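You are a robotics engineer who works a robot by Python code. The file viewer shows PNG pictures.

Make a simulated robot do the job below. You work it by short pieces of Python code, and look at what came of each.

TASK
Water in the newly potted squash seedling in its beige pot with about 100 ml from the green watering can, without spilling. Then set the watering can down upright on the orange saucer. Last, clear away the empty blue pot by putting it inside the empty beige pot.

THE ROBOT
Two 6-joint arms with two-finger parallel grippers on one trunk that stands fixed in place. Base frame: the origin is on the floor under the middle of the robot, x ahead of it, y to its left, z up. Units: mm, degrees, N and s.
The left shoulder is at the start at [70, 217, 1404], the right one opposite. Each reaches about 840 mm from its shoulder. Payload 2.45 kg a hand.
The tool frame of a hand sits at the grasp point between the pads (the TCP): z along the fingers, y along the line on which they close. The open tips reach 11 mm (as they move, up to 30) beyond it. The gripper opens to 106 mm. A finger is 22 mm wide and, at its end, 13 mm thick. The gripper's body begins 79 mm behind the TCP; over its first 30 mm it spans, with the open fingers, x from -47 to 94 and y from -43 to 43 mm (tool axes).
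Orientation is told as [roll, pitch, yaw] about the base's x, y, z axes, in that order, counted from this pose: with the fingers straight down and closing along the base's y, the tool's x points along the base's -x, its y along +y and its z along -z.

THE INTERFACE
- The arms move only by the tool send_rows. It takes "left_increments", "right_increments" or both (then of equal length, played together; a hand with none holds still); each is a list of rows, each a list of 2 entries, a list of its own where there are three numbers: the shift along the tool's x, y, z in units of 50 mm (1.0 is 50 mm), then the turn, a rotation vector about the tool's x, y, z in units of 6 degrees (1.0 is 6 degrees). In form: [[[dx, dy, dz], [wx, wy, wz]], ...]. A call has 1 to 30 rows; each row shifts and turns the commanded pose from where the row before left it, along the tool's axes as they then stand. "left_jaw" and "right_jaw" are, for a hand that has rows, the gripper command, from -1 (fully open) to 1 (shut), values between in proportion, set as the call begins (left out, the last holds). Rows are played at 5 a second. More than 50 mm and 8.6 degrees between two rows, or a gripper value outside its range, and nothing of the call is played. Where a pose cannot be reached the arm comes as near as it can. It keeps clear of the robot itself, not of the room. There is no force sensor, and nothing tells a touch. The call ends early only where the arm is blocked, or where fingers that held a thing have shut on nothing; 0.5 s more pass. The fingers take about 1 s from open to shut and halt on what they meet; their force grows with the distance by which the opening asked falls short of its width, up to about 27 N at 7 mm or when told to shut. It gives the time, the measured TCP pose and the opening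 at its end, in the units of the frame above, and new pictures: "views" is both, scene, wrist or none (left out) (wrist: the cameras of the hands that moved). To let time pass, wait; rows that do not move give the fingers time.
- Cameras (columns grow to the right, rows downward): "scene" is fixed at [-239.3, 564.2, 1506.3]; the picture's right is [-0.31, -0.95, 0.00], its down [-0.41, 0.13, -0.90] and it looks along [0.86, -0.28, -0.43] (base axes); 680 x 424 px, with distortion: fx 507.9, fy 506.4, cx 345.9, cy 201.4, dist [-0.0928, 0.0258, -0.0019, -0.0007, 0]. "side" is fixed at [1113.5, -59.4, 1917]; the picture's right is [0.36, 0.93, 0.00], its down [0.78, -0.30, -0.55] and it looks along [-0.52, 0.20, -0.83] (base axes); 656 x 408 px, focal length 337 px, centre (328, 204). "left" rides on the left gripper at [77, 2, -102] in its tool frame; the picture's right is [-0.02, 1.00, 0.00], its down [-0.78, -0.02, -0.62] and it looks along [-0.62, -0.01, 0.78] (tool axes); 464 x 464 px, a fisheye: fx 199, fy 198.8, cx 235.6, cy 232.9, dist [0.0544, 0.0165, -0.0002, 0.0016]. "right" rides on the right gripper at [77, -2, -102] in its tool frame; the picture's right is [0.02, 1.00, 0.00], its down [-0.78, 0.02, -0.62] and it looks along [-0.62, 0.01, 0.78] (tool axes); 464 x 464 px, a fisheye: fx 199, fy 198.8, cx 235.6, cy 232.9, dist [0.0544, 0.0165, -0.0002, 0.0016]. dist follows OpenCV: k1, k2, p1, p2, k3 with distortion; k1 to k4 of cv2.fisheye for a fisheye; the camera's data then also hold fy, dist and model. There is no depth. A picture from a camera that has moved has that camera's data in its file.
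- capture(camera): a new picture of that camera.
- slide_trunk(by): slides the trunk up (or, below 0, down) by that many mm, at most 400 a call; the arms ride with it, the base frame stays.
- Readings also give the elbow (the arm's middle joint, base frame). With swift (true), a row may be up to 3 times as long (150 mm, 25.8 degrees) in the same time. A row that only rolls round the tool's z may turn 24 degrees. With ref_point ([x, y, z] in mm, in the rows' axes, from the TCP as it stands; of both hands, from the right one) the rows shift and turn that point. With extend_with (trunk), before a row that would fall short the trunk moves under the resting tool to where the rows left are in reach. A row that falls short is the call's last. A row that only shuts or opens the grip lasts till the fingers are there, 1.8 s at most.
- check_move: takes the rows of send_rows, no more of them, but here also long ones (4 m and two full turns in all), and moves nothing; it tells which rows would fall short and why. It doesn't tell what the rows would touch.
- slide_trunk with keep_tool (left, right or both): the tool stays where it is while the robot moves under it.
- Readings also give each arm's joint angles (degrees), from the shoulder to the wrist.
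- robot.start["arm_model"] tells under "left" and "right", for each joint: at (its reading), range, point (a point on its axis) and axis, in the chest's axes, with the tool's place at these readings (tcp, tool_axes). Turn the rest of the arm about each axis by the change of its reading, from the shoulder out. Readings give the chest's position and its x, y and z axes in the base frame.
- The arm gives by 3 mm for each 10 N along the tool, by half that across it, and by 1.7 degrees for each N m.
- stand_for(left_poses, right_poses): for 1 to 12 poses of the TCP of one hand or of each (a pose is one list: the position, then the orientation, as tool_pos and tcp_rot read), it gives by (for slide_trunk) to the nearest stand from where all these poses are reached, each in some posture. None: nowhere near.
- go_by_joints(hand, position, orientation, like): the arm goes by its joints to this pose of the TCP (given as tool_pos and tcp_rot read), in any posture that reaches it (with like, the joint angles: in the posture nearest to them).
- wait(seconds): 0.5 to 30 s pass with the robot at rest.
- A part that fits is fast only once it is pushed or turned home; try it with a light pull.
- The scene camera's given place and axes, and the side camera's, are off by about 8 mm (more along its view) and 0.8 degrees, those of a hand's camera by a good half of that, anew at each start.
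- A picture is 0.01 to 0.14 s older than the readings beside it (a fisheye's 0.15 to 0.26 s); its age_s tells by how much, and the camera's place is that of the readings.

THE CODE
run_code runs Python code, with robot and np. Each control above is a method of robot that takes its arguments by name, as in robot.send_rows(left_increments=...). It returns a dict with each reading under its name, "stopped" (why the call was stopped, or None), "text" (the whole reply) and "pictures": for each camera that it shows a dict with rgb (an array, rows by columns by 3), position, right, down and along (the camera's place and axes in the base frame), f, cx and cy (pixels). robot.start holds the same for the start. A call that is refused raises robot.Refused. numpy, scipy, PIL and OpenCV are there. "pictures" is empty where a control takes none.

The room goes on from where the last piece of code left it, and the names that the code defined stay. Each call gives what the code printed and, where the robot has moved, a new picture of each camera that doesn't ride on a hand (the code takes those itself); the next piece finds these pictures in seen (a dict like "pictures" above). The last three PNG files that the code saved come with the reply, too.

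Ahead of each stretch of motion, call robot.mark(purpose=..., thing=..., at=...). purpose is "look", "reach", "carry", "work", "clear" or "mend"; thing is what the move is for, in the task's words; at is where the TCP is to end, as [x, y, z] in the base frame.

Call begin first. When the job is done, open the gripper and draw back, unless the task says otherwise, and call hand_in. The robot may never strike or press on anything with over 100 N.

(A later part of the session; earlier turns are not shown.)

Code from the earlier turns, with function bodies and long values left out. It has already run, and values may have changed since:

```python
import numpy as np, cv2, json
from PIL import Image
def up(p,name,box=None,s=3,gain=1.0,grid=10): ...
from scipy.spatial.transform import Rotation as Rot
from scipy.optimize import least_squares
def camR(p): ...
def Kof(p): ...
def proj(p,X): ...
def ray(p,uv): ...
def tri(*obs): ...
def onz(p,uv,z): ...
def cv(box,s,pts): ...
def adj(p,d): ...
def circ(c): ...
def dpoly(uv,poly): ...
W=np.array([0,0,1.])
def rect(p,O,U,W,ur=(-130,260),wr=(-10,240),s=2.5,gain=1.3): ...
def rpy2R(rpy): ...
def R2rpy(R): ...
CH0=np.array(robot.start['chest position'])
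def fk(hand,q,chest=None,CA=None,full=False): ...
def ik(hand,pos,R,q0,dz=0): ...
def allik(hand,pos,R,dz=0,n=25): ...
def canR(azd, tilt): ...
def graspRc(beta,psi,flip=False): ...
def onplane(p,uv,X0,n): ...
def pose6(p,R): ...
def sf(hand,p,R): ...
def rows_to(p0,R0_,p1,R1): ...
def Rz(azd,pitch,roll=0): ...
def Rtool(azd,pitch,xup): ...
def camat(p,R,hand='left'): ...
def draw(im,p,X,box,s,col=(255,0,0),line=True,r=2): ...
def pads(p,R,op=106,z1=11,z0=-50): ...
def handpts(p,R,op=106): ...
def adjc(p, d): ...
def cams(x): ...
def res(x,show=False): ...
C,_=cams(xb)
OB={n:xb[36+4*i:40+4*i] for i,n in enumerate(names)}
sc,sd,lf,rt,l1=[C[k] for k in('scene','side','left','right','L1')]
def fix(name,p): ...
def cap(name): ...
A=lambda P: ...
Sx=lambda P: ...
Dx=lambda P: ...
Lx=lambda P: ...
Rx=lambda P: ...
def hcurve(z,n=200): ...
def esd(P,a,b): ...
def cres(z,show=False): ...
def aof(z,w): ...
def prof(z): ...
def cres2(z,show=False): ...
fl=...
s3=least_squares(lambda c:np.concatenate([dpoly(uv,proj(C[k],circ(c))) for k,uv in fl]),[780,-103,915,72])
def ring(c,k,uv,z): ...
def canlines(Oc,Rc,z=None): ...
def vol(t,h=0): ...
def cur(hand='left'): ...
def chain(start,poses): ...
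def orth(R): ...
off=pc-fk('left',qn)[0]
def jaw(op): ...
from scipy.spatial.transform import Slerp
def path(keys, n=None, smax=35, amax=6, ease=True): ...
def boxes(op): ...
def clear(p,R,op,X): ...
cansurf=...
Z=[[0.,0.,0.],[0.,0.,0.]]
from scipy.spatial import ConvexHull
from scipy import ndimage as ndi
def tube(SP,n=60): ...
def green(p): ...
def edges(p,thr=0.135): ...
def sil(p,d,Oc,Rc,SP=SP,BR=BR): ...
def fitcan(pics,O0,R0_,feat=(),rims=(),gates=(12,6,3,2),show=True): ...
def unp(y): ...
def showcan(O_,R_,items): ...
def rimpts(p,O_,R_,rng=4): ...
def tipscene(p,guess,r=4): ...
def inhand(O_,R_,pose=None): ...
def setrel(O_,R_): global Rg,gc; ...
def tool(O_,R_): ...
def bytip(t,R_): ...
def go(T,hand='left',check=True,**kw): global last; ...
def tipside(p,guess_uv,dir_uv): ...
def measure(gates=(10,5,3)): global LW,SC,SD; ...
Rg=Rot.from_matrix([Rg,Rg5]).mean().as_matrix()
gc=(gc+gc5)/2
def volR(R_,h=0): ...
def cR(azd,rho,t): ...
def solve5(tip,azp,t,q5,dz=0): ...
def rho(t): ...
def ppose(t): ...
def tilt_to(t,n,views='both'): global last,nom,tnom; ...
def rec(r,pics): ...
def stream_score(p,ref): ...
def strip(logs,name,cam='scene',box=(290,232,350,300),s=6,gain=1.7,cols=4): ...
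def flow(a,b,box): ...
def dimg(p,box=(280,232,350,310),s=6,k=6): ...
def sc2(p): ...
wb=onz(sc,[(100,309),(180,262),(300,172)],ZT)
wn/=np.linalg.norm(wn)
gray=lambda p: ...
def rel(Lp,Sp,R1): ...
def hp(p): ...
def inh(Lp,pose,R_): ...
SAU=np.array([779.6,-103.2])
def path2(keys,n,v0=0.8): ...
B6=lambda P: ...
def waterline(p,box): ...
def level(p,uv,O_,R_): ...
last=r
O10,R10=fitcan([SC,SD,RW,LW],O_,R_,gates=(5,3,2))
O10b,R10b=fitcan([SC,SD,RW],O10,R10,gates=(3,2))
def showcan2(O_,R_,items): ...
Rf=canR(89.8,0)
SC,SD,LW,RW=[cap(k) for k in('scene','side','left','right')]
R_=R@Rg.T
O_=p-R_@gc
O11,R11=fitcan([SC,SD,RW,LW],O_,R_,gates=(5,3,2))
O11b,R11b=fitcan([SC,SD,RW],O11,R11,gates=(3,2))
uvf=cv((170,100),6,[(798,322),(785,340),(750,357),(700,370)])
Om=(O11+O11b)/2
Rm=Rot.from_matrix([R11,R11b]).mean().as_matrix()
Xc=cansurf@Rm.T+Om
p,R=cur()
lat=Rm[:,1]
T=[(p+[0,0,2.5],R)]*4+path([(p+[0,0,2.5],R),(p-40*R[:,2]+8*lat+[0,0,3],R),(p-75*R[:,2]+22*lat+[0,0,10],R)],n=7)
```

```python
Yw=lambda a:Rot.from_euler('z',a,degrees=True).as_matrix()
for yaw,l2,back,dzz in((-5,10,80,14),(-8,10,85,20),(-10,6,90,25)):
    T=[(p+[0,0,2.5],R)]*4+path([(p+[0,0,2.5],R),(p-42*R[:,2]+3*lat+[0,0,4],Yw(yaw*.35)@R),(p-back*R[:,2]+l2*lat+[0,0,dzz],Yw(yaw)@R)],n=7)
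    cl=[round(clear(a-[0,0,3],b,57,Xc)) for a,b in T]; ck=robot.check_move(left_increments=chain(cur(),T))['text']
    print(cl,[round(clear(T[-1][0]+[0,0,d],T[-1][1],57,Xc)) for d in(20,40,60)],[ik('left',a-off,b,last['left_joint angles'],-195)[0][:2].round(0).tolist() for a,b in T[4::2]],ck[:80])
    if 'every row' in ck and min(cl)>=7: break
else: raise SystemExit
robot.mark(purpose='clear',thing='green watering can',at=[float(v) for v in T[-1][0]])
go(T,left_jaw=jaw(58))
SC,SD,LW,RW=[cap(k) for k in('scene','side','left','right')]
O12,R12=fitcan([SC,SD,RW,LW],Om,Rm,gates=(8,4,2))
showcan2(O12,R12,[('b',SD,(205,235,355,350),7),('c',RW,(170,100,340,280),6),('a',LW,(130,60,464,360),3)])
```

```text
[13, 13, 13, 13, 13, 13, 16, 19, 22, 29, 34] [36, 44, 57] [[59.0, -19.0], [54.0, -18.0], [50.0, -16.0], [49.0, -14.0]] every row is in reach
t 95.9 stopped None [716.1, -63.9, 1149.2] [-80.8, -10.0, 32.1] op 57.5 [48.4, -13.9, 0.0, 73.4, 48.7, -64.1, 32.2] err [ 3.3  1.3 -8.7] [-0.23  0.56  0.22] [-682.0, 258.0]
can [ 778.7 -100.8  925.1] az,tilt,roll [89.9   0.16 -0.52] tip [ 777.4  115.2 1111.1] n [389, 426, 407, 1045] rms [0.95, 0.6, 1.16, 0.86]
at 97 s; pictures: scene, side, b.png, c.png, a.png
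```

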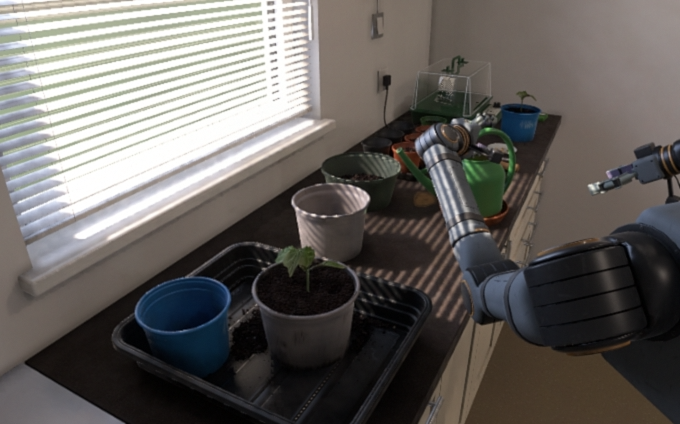

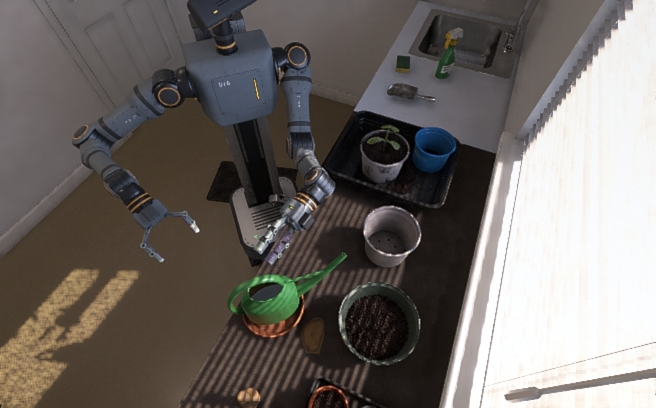

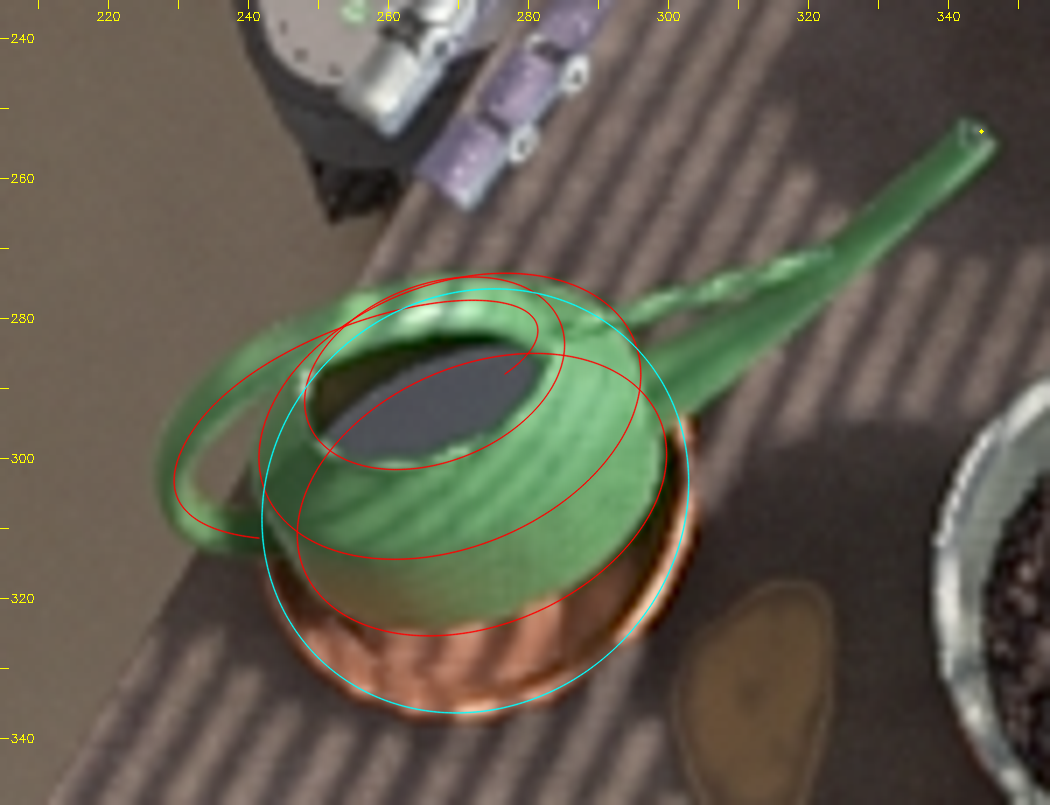

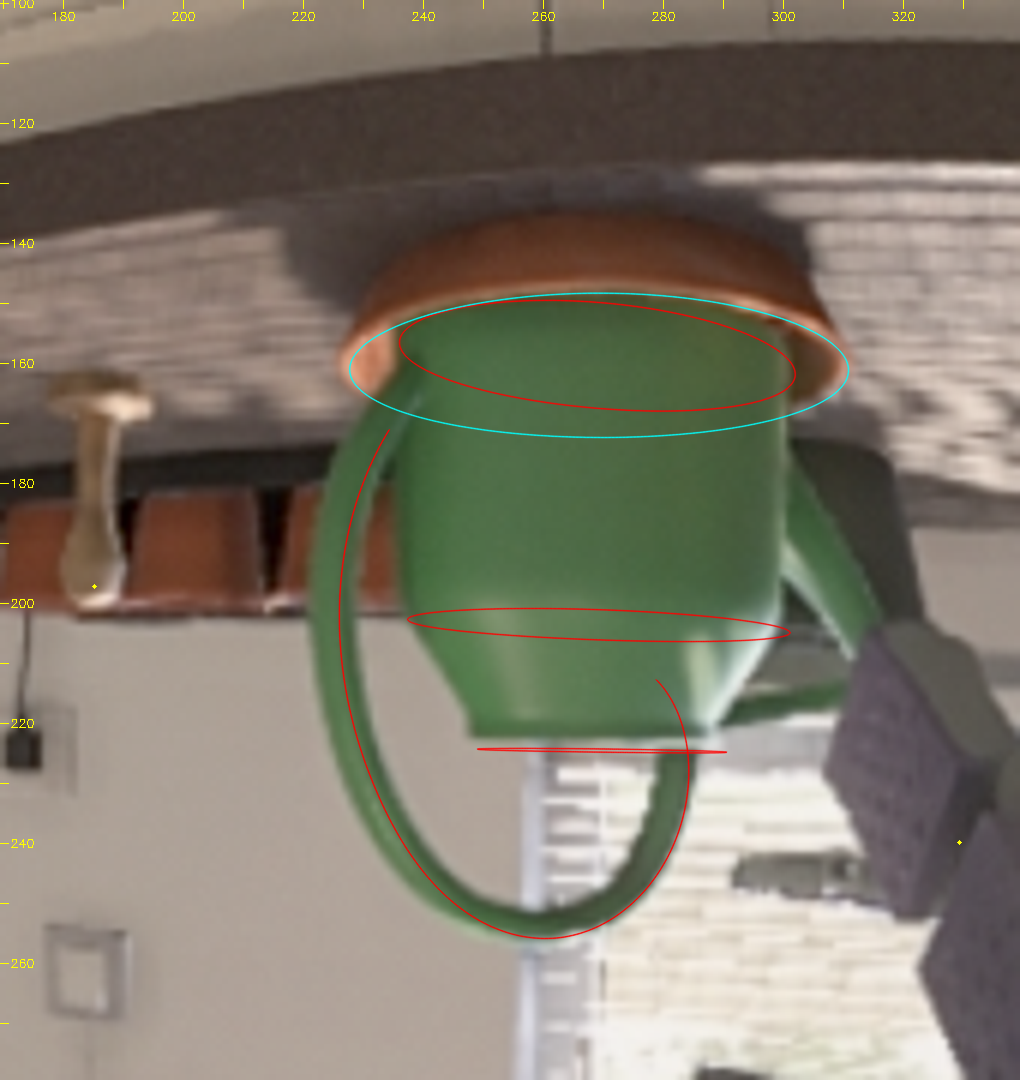

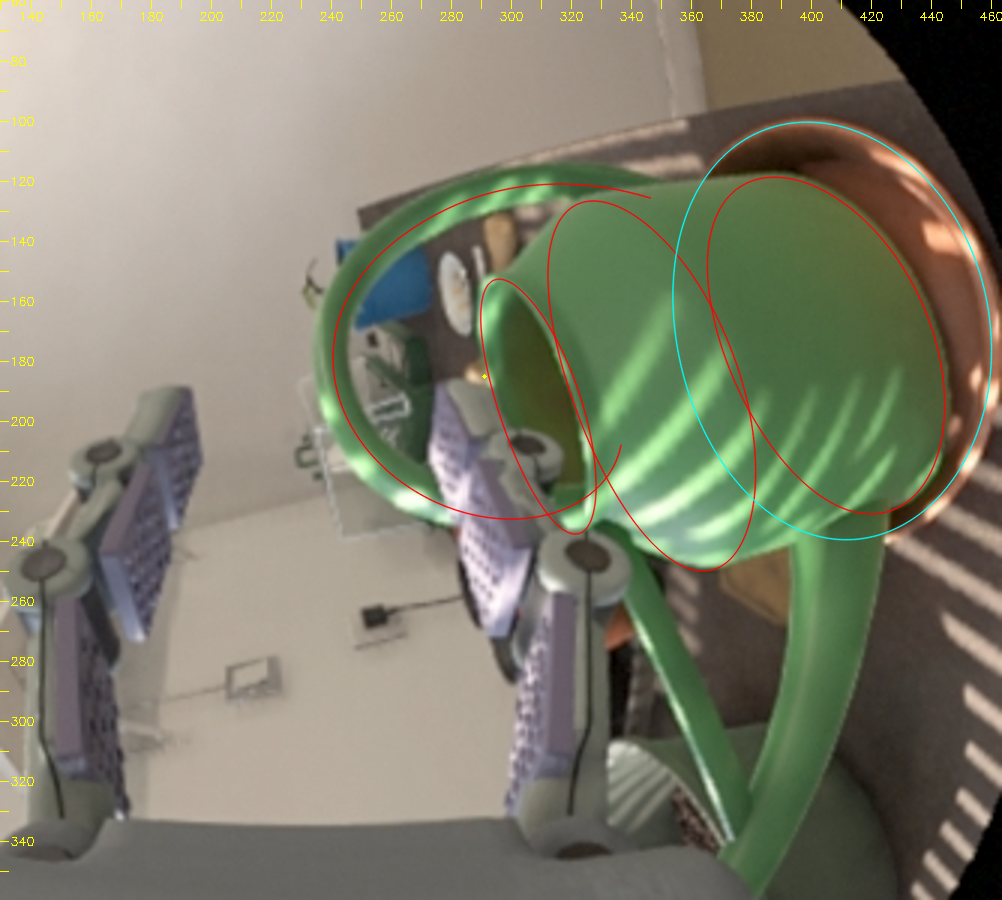

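```python
BL=OB['blue'].copy(); BE=OB['beige'].copy()
def rimpose(c,ztop,azd,depth=14,lean=4,r=70.3):
    a=np.radians(azd); o=np.array([np.cos(a),np.sin(a),0]); l=np.radians(lean)
    z=-(np.cos(l)*W+np.sin(l)*o); y=np.cos(l)*o-np.sin(l)*W; R=np.c_[np.cross(y,z),y,z]
    P=np.r_[c[:2],ztop]+r*o
    return P-R@np.array([8,0,28.5-depth]),R
for dz in(0,45):
    qq=np.array([20,40,0,90,40,-100,60.]); print('dz',dz)
    for nm,(a,b) in [('pre',rimpose(BL,1110,275)),('grasp',rimpose(BL,1027,275)),('lift',rimpose(BL+[10,0,0,0],1120,270)),('lift2',rimpose([520,570],1175,255)),('mid',rimpose([640,450],1185,230)),('above',rimpose(BE,1170,205)),('in',rimpose(BE,1050,205))]:
        qq,e=ik('left',a-off,b,qq,dz); print(nm,a.round(0),qq.round(0),round(e,1),fk('left',qq,CH0+[0,0,dz],full=True)[2][3].round(0))
print('sill',tri((sc,(22,278)),(lf,(408,197))),tri((sc,(32,295)),(lf,(408,207))), 'wall dist blue',(np.r_[BL[:2],0]-wb[1])@wn)
SCb=SC
up(SC,'a.png',(120,260,245,390),s=8,gain=1.7); up(SD,'b.png',(400,115,470,185),s=10,gain=1.5); up(RW,'c.png',(335,135,420,225),s=9,gain=1.3)
```

```text
dz 0
pre [ 445.  540. 1124.] [  22.   58.    0.   80.   52. -110.  172.] 21.5 [ 157.  468. 1268.]
grasp [ 445.  540. 1041.] [ 14.  54.   0.  78.  49. -98. 172.] 14.7 [ 142.  456. 1241.]
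lift [ 448.  540. 1134.] [  19.   61.    0.   84.   56. -107.  172.] 10.2 [ 145.  477. 1279.]
lift2 [ 494.  503. 1189.] [  30.   54.    0.   88.   49. -115.  161.] 9.5 [ 184.  456. 1267.]
mid [ 588.  401. 1199.] [  47.   27.    0.   75.   20. -115.  131.] 29.7 [ 287.  350. 1247.]
above [ 655.  270. 1184.] [  59.    6.    0.   59.    2. -114.  111.] 0.0 [ 340.  245. 1278.]
in [ 655.  270. 1064.] [  50.    5.    0.   53.    2. -100.  111.] 0.0 [ 318.  243. 1239.]
dz 45
pre [ 445.  540. 1124.] [  17.   56.    0.   79.   51. -103.  172.] 18.7 [ 148.  463. 1299.]
grasp [ 445.  540. 1041.] [ 11.  50.   0.  75.  46. -92. 172.] 8.3 [ 137.  445. 1270.]
lift [ 448.  540. 1134.] [  14.   59.    0.   83.   54. -101.  172.] 7.7 [ 137.  472. 1309.]
lift2 [ 494.  503. 1189.] [  28.   50.    0.   85.   43. -113.  159.] 0.0 [ 188.  443. 1294.]
mid [ 588.  401. 1199.] [  45.   25.    0.   73.   17. -115.  131.] 8.4 [ 283.  341. 1280.]
above [ 655.  270. 1184.] [  55.    5.    0.   58.    2. -110.  111.] 0.0 [ 330.  244. 1304.]
in [ 655.  270. 1064.] [ 49.   5.   0.  47.   2. -93. 111.] 0.0 [ 315.  242. 1279.]
sill (array([ 521.4,  850.8, 1064.2]), [[2.3, 2.0], [1.5, 1.2]]) (array([ 547.3,  864.3, 1037.4]), [[-8.0, -8.6], [-5.2, -5.2]]) wall dist blue -226.2723043857078
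at 97 s; pictures: a.png, b.png, c.png
```

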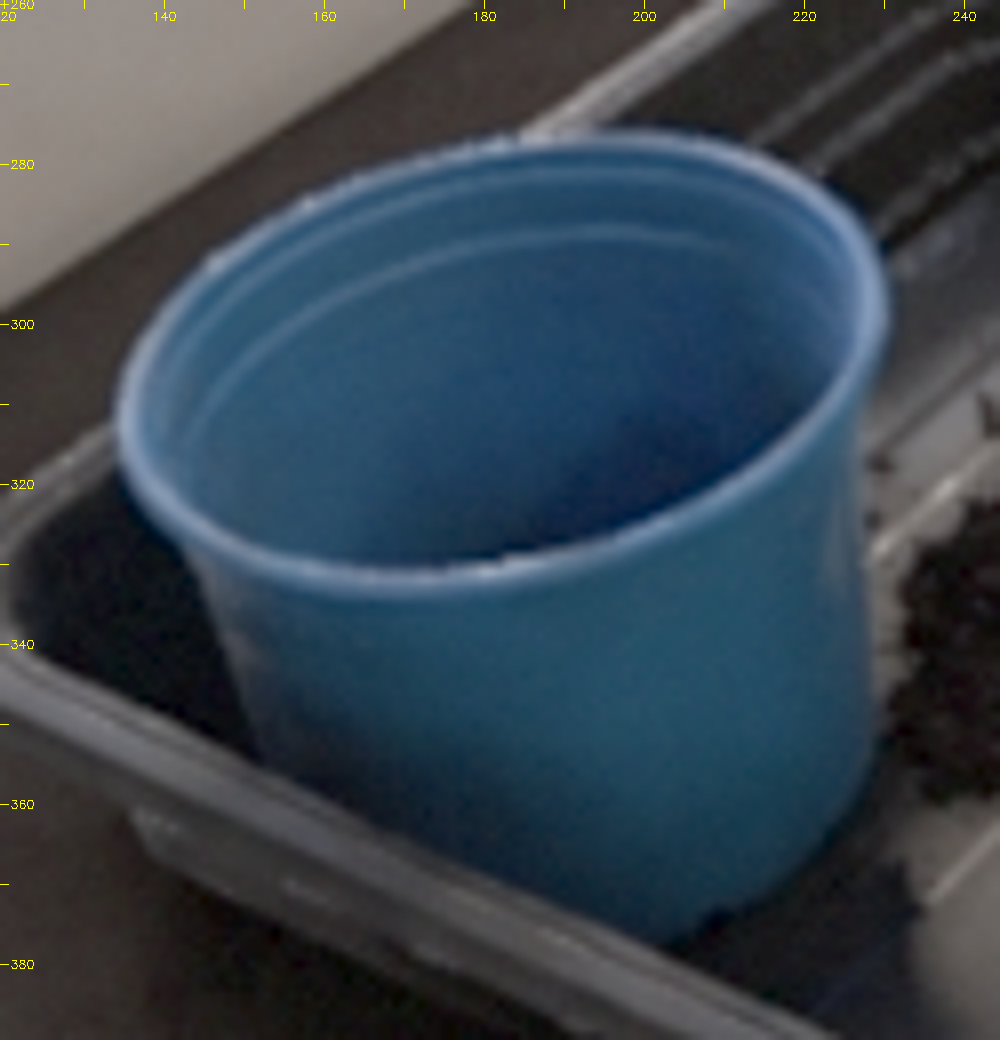

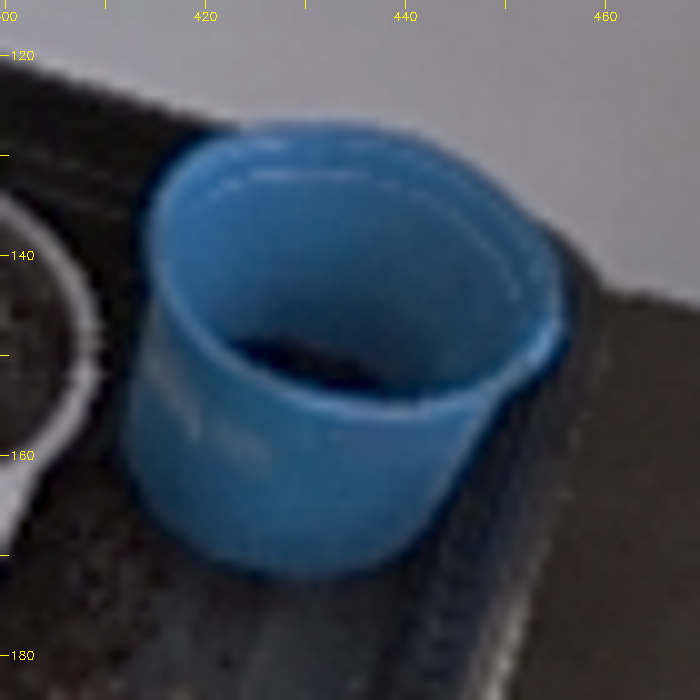

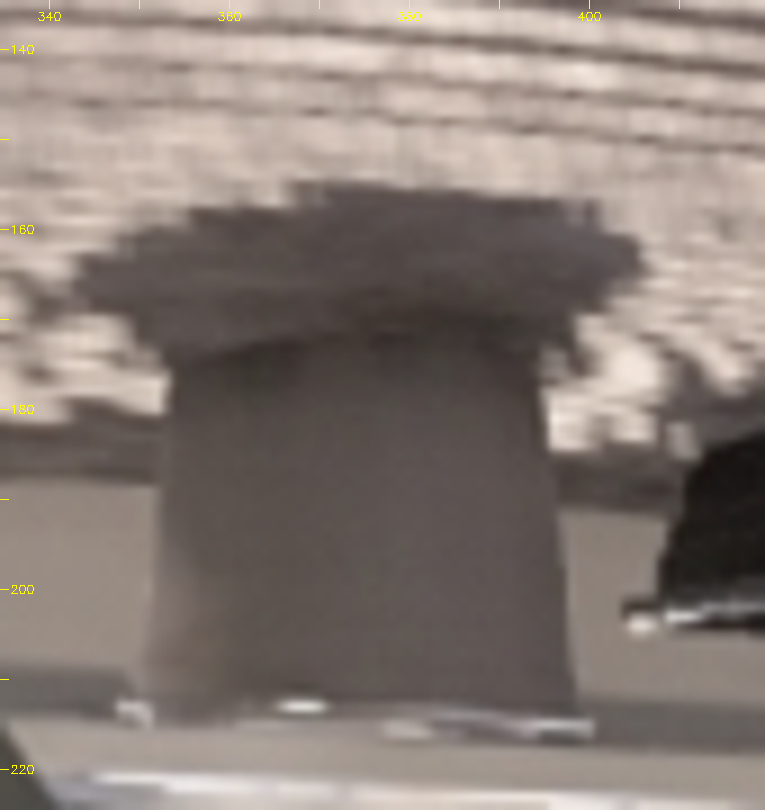

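```python
def rimpose(c,ztop,azd,depth=14,lean=4.5,r=70.5):
    a=np.radians(azd); o=np.array([np.cos(a),np.sin(a),0]); l=np.radians(lean)
    z=-(np.cos(l)*W+np.sin(l)*o); y=-(np.cos(l)*o-np.sin(l)*W); R=np.c_[np.cross(y,z),y,z]
    P=np.r_[c[:2],ztop]+r*o
    return P-R@np.array([8,0,28.5-depth]),R
dz=55; qq=np.array([20,40,0,90,40,-100,0.]); okk=True
for nm,(a,b) in [('pre',rimpose(BL,1085,275)),('grasp',rimpose(BL,1027,275)),('lift',rimpose(BL+[8,-2,0,0],1100,272)),('lift2',rimpose([545,570],1135,262)),('mid',rimpose([675,440],1163,240)),('above',rimpose(BE,1163,212)),('in',rimpose(BE,1048,205))]:
    qq,e=ik('left',a-off,b,qq,dz); print(nm,a.round(0),qq.round(0),round(e,1)); okk&=e<.5
p,R=cur(); p=p+[0,0,250]; pe,Re=rimpose(BL,1085,275); sl=Slerp([0,1],Rot.from_matrix([R,Re]))
mk=lambda p,R:path([(p,R),(np.array([615,230,1300.]),sl(.45).as_matrix()),(np.array([490,480,1190.]),sl(.9).as_matrix()),(pe,Re)],n=24)
T=mk(p,R); qq=np.array(last['left_joint angles'])
leaves=np.array([[400,357,1070],[370,454,1091],[408,470,1097],[405,430,1107],[463,445,1068]])
for a,b in T[1::2]:
    qq,e=ik('left',a-off,b,qq,dz); print(a.round(0),qq.round(0),round(e,1),round(clear(a,b,36,leaves))); okk&=e<.5
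rows=chain((p,R),T); print(okk,max(np.linalg.norm(r_[0]) for r_ in rows)*50,max(np.linalg.norm(r_[1]) for r_ in rows)*6, clear(*rimpose(BL,1027,275),36,leaves))
```

```text
pre [ 461.  541. 1099.] [ 14.  53.   0.  79.  47. -98.  -4.] 0.0
grasp [ 461.  541. 1041.] [ 14.  47.   0.  73.  41. -92.  -7.] 0.0
lift [ 465.  538. 1114.] [ 16.  53.   0.  80.  47. -99.  -7.] 0.0
lift2 [ 543.  498. 1149.] [  37.   37.    0.   69.   26. -108.  -22.] 0.0
mid [ 646.  374. 1177.] [  56.   16.    0.   51.    6. -105.  -41.] 0.0
above [ 666.  248. 1177.] [  56.    3.    0.   53.   -1. -105.  -60.] 0.0
in [ 661.  255. 1062.] [ 51.   3.   0.  42.   0. -89. -67.] 0.0
[ 708.  -35. 1391.] [ 48. -11.   0.  77.  49. -69.  34.] 0.0 400
[ 695.    9. 1377.] [ 46.  -5.   0.  81.  50. -76.  35.] 0.0 387
[ 677.   65. 1359.] [ 45.   3.   0.  84.  53. -85.  36.] 0.0 369
[ 654.  129. 1337.] [ 44.  11.   0.  87.  57. -92.  35.] 0.0 351
[ 628.  197. 1312.] [  43.   20.    0.   88.   60. -100.   32.] 0.0 313
[ 598.  268. 1286.] [  41.   29.    0.   88.   62. -106.   27.] 0.0 261
[ 562.  341. 1261.] [  37.   38.    0.   88.   61. -111.   21.] 0.0 194
[ 527.  408. 1234.] [  32.   45.    0.   88.   59. -113.   13.] 0.0 137
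[ 499.  462. 1204.] [  26.   51.    0.   87.   56. -111.    7.] 0.0 103
[ 480.  501. 1168.] [  21.   54.    0.   85.   54. -106.    2.] 0.0 70
[ 468.  526. 1128.] [  16.   54.    0.   82.   50. -101.   -2.] 0.0 50
[ 461.  541. 1099.] [ 14.  53.   0.  79.  47. -98.  -4.] 0.0 46
True 42.49364579106895 5.748895762173511 29.508881003472805
at 97 s; pictures: none, as the robot has not moved
```

```python
Xc=cansurf@R12.T+O12; cl=[round(clear(cur()[0]+[0,0,d],cur()[1],57,Xc)) for d in(0,20,40,60)]; print(cl); assert min(cl)>20
robot.mark(purpose='reach',thing='empty blue pot',at=[461.,541.,1041.])
last=robot.slide_trunk(by=250); print(last['left_tool_pos'],last['trunk travel left (down, up)'])
go(mk(*cur()),left_jaw=jaw(34))
SC,SD,LW=[cap(k) for k in('scene','side','left')]
def pads(p,R,op):
    adv=np.sqrt(51**2-(op/2-15)**2)-33
    return [np.array([p+R@np.array([x,sg*op/2,z+adv]) for x,z in [(-3,-18),(19,-18),(19,11),(-3,11),(-3,-18)]]) for sg in (1,-1)]
def showp(items,extra=()):
    for n,cam,box,s in items:
        im=up(cam,n+'.png',box,s,gain=1.5)
        for X in [circ(OB['blue']),circ(OB['beige']),circ(OB['seed'])]+list(extra): draw(im,cam,X,np.array(box),s,(255,255,0))
        for X in pads(*cur(),last['left_opening']): draw(im,cam,X,np.array(box),s)
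        Image.fromarray(im).save(n+'.png')
showp([('a',LW,(0,0,464,400),2.4),('b',SC,(110,150,370,390),4)])
```

```text
[32, 31, 37, 48]
[715.9, -63.6, 1399.6] [-932.0, 8.0]
t 106.6 stopped None [463.0, 539.9, 1096.3] [4.3, -0.2, 4.9] op 33.6 [15.1, 52.1, 0.0, 78.6, 46.0, -97.3, -4.6] err [ 2.4 -1.2 -3.2] [-0.18 -0.22 -0.1 ] [-932.0, 8.0]
at 107 s; pictures: scene, side, a.png, b.png
```

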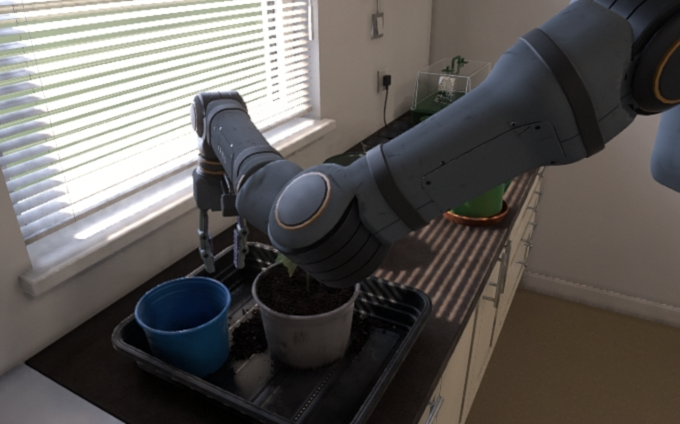

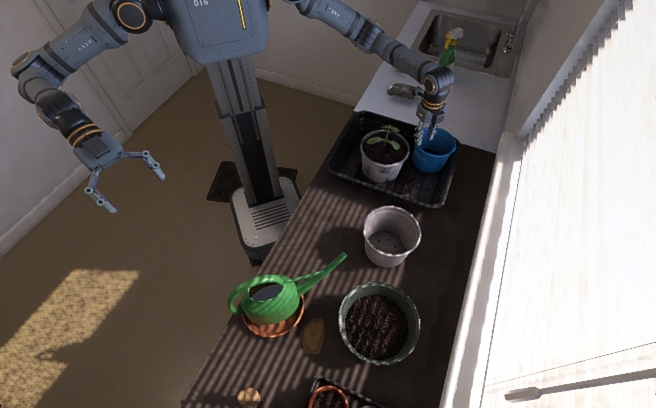

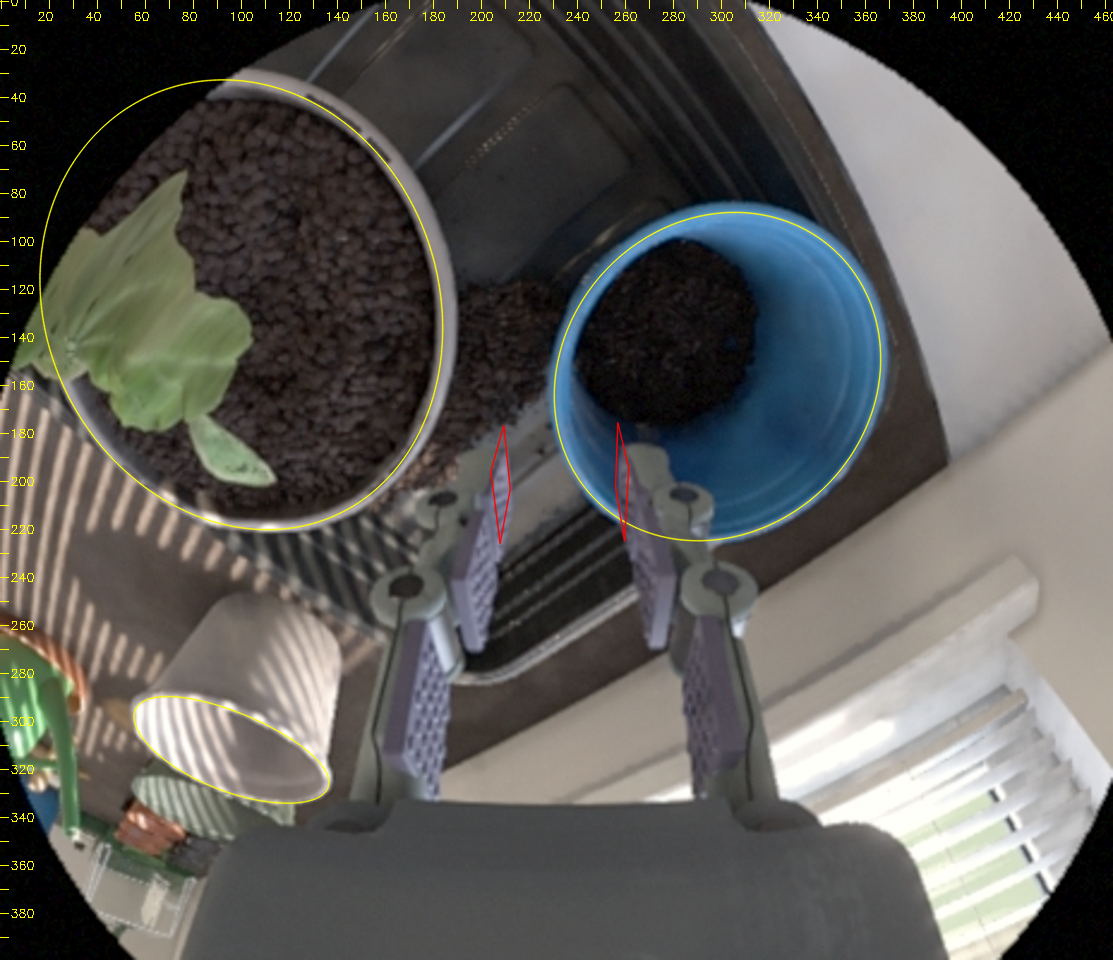

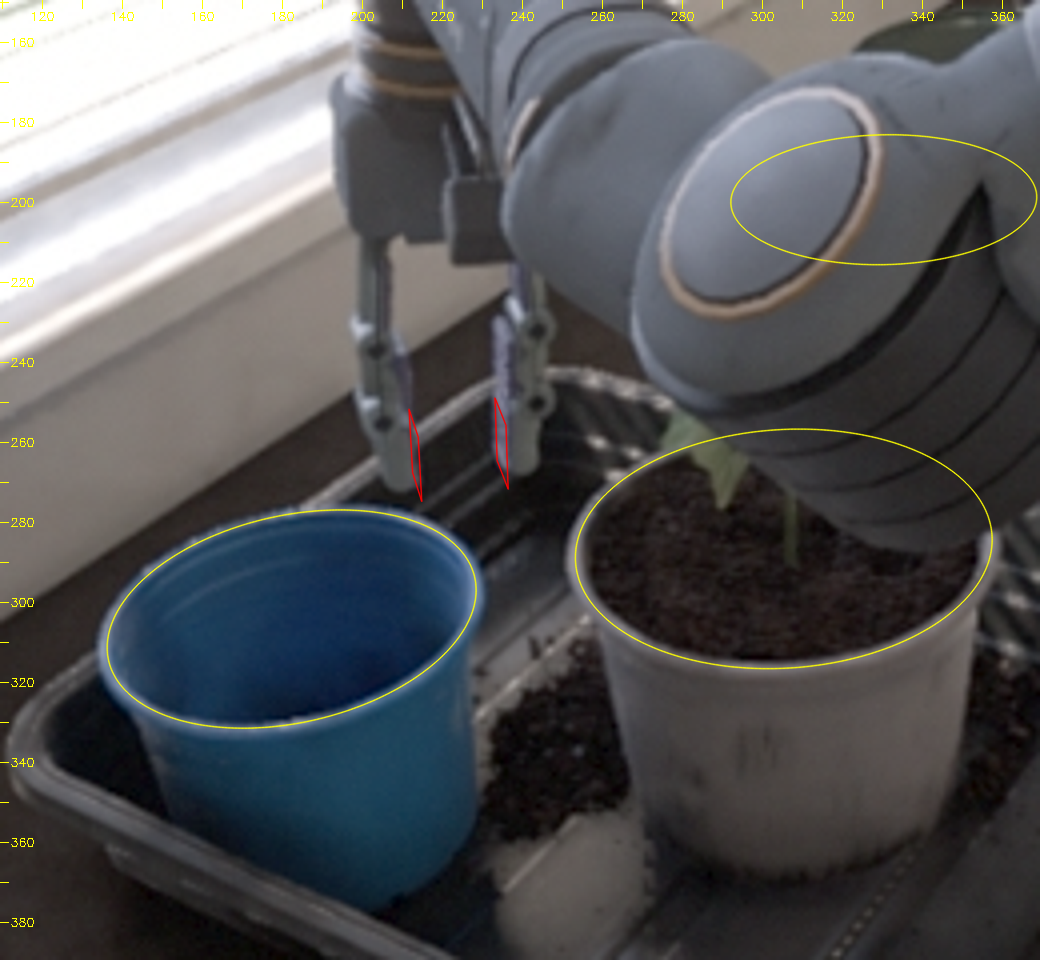

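```python
def rimpose(c,ztop,azd,depth=15,lean=4.5,r=70.5):
    a=np.radians(azd); o=np.array([np.cos(a),np.sin(a),0]); l=np.radians(lean)
    z=-(np.cos(l)*W+np.sin(l)*o); y=-(np.cos(l)*o-np.sin(l)*W); R=np.c_[np.cross(y,z),y,z]
    P=np.r_[c[:2],ztop]+r*o
    return P-R@np.array([1,0,28-depth]),R
tg_=rimpose(BL,1027,275)
robot.mark(purpose='reach',thing='empty blue pot',at=[float(v) for v in tg_[0]])
go(path([cur(),tg_],n=6))
SC,SD,LW=[cap(k) for k in('scene','side','left')]
showp([('a',LW,(100,0,464,360),2.6),('b',SC,(110,200,310,390),5)])
```

```text
t 109.2 stopped None [452.0, 540.4, 1040.3] [4.4, 0.3, 5.0] op 33.6 [12.0, 48.1, 0.0, 74.5, 42.4, -91.2, -6.5] err [-1.6 -0.2  0.3] [-0.13  0.29  0.  ] [-932.0, 8.0]
at 110 s; pictures: scene, side, a.png, b.png
```

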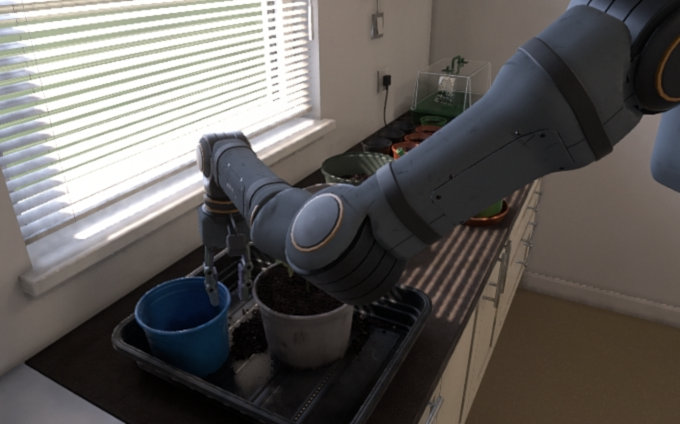

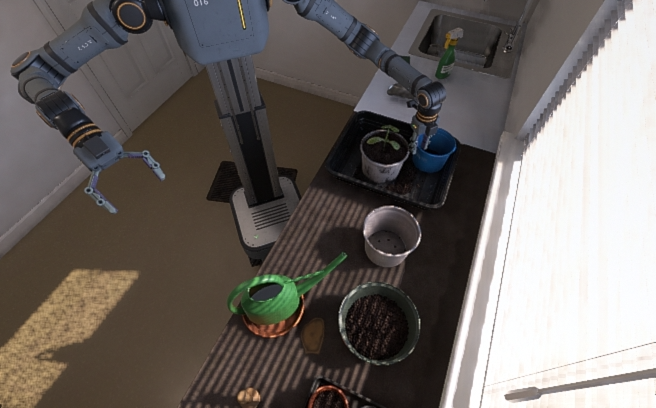

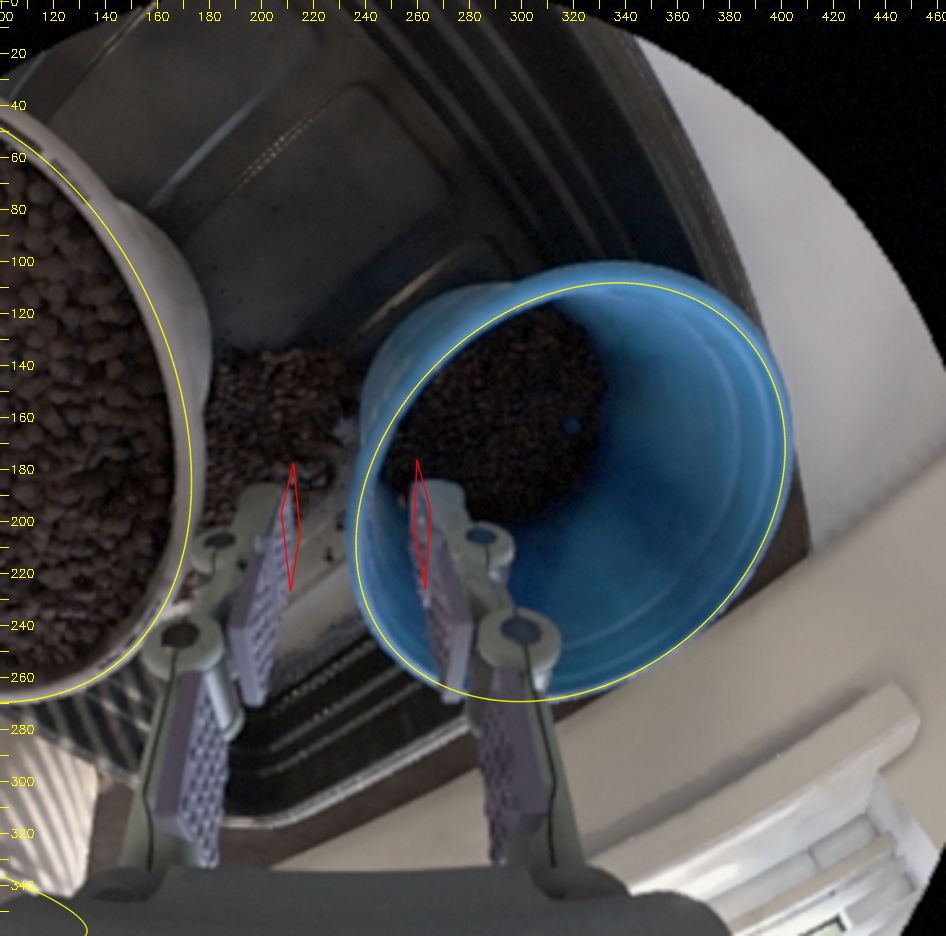

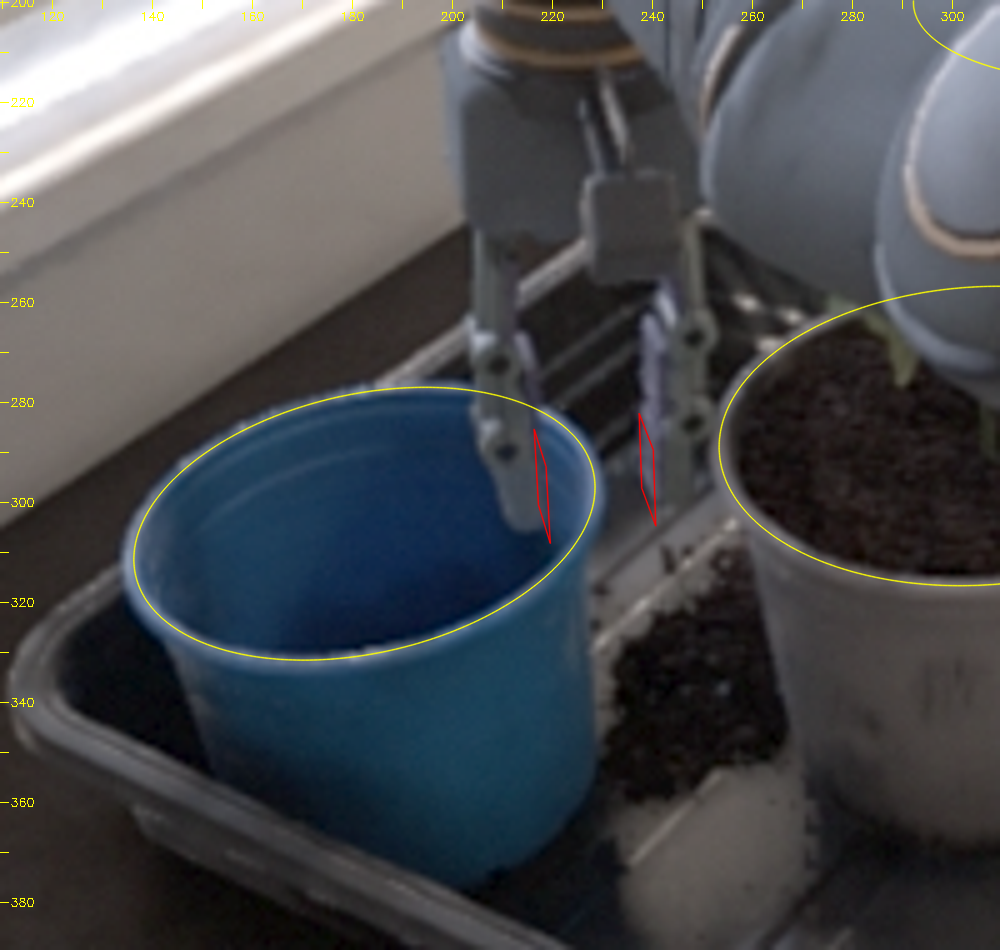

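```python
LWa=LW
last=robot.send_rows(left_increments=[Z],left_jaw=1.0); print(last['left_opening'],last['left_tool_pos'],last['stopped'])
LWb=cap('left'); SCc=cap('scene')
if 0.5<last['left_opening']<9:
    robot.mark(purpose='carry',thing='empty blue pot',at=[float(v) for v in rimpose(BE,1050,205)[0]])
    go(path([cur(),rimpose(BL+[3,0,0,0],1060,274),rimpose(BL+[14,-3,0,0],1102,272)],n=7))
SC,SD,LW=[cap(k) for k in('scene','side','left')]
Image.fromarray(np.hstack([up(p_,'tmp.jpg',(180,60,440,320),2.3,1.5) for p_ in(LWa,LWb,LW)])).save('a.png')
Image.fromarray(np.hstack([up(p_,'tmp.jpg',(110,180,270,390),4,1.6) for p_ in(SCc,SC)])).save('b.png')
```

```text
8.9 [454.3, 539.9, 1040.8] None
t 116.1 stopped None [462.7, 537.8, 1115.5] [4.3, -0.1, 1.9] op 8.9 [15.0, 54.1, 0.0, 81.1, 48.2, -99.0, -6.0] err [-1.1  0.5  0.5] [-0.2  -0.11 -0.1 ] [-932.0, 8.0]
at 117 s; pictures: scene, side, a.png, b.png
```

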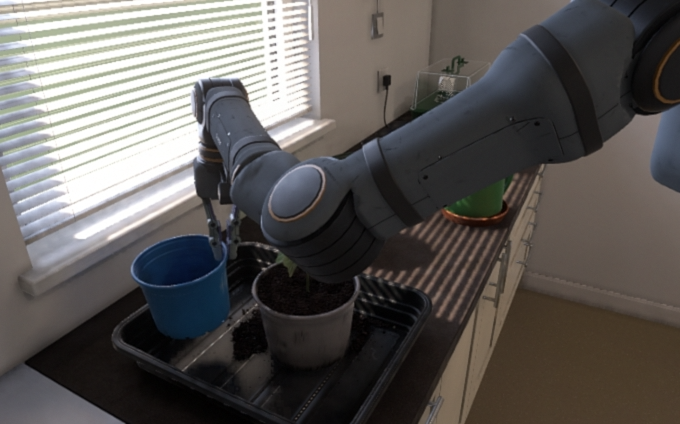

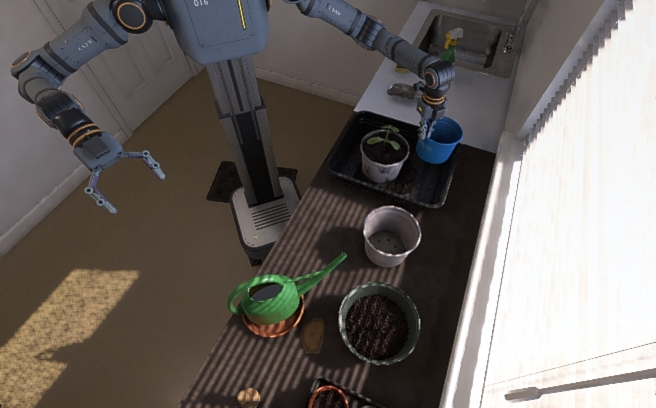

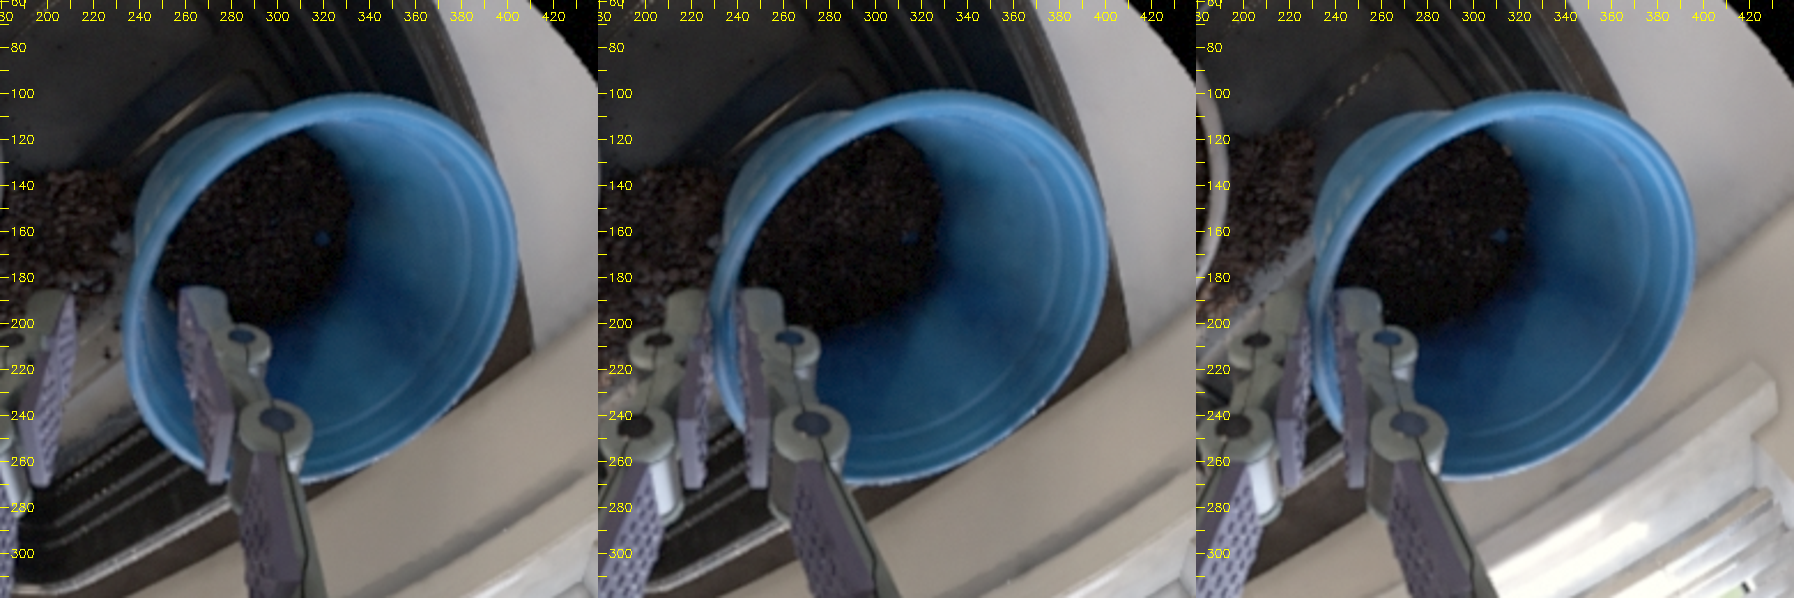

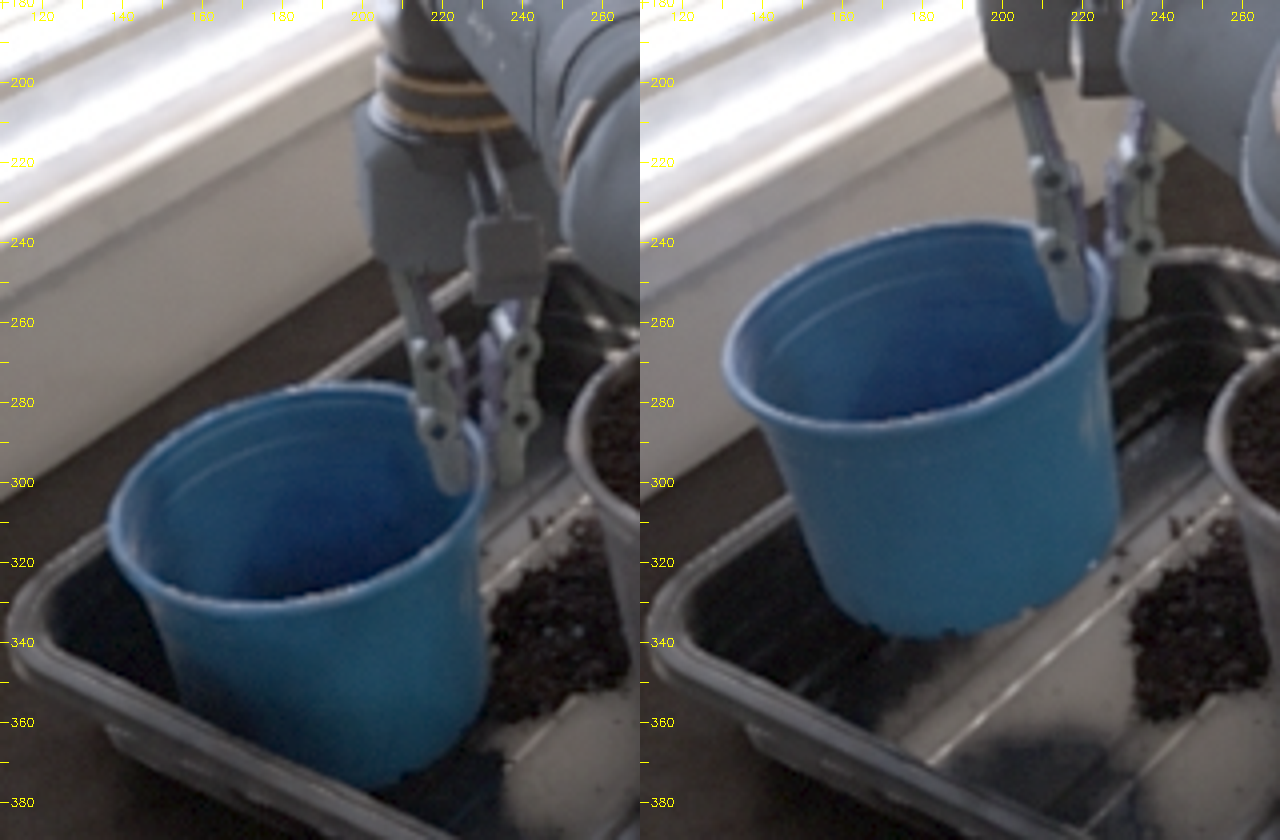

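```python
LWc=LW
T=path([cur(),rimpose([550,572],1140,262),rimpose([678,440],1170,240),rimpose(BE,1168,208)],n=16)
robot.mark(purpose='carry',thing='empty blue pot',at=[float(v) for v in rimpose(BE,1050,208)[0]])
go(T)
SC,SD,LW,RW=[cap(k) for k in('scene','side','left','right')]
def bedges(p,thr=0.2):
    a=ndi.gaussian_filter(p['rgb'].astype(float),(0.5,0.5,0)); G=(a[...,2]-a[...,0])/(a[...,2]+25)-thr; out=[]
    m=(G[:,:-1]*G[:,1:]<0); y,x=np.nonzero(m); out.append(np.c_[x+G[y,x]/(G[y,x]-G[y,x+1]),y])
    m=(G[:-1]*G[1:]<0); y,x=np.nonzero(m); out.append(np.c_[x,y+G[y,x]/(G[y,x]-G[y+1,x])])
    return np.concatenate(out)
t2=np.linspace(0,2*np.pi,72,endpoint=False)
ringp=lambda r,z:np.c_[r*np.cos(t2),r*np.sin(t2),z+0*t2]
PB=[np.r_[ringp(68.5,-3),ringp(57.8,-110)],np.r_[ringp(72,0.5),ringp(73,-1.5),ringp(72.5,-3.5)]]
def psil(p,d,O_,R_):
    o=(p['position']-O_)@R_; d=d@R_; ax=np.array([0,0,-30])-o; ax/=np.linalg.norm(ax); e1=np.cross(ax,[1,0.2,.1]); e1/=np.linalg.norm(e1); M=np.array([e1,np.cross(ax,e1),ax]); e=[]
    for Bm in PB:
        B=(Bm-o)@M.T; Hq=ConvexHull(B[:,:2]/B[:,2:]).equations; N=Hq/np.linalg.norm(Hq,axis=1)[:,None]; e.append(((d@M.T)@N.T).max(1)*p['f'])
    return np.min(e,0)
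def fitpot(pics,O0,gates=(10,5,2.5)):
    Dd=[ray(p,bedges(p)) for p in pics]; x=np.zeros(5); P=lambda x:(O0+x[:3],Rot.from_rotvec(np.radians([x[3],x[4],0])).as_matrix())
    for g_ in gates:
        Ds=[d[np.abs(psil(p,d,*P(x)))<g_] for p,d in zip(pics,Dd)]
        x=least_squares(lambda x:np.concatenate([psil(p,d,*P(x)) for p,d in zip(pics,Ds)]),x,loss='cauchy',f_scale=g_/3,max_nfev=20).x
    O_,R_=P(x); print('pot top',O_.round(1),'bottom',(O_-110*R_[:,2]).round(1),'tilt',x[3:].round(1),[len(d) for d in Ds]); return O_,R_
print(BL,BE); fitpot([SCb,sd,LWa],BL[:3])
Ob,Rb=fitpot([SC,SD,LW,RW],np.r_[BE[:2],1165]); Ob2,Rb2=fitpot([SC,SD,RW],np.r_[BE[:2],1165])
ex=[np.r_[a,a[:1]]@Rb.T+Ob for a in(ringp(70.7,0),ringp(57.8,-110))]
showp([('a',LW,(130,30,464,330),3),('b',SC,(240,40,440,280),4),('c',SD,(335,170,455,280),7)],ex)
```

```text
t 120.8 stopped None [660.7, 258.2, 1180.3] [4.5, 0.3, -61.7] op 8.9 [54.6, 3.8, 0.0, 56.5, 0.1, -106.9, -64.8] err [ 0.6 -0.1 -0.7] [0.26 0.14 0.3 ] [-932.0, 8.0]
[ 446.34616092  611.71874696 1025.39539957   70.71317692] [ 722.76105021  292.72604331 1036.24959539   83.04183226]
pot top [ 442.8  610.  1029.1] bottom [443.2 608.9 919.1] tilt [-0.6 -0.2] [345, 143, 673]
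pot top [ 719.2  293.6 1163.7] bottom [ 717.1  287.9 1053.9] tilt [-3.   1.1] [217, 215, 625, 98]
pot top [ 724.6  289.8 1159.8] bottom [ 717.8  285.2 1050.1] tilt [-2.4  3.5] [233, 207, 99]
at 121 s; pictures: scene, side, a.png, b.png, c.png
```

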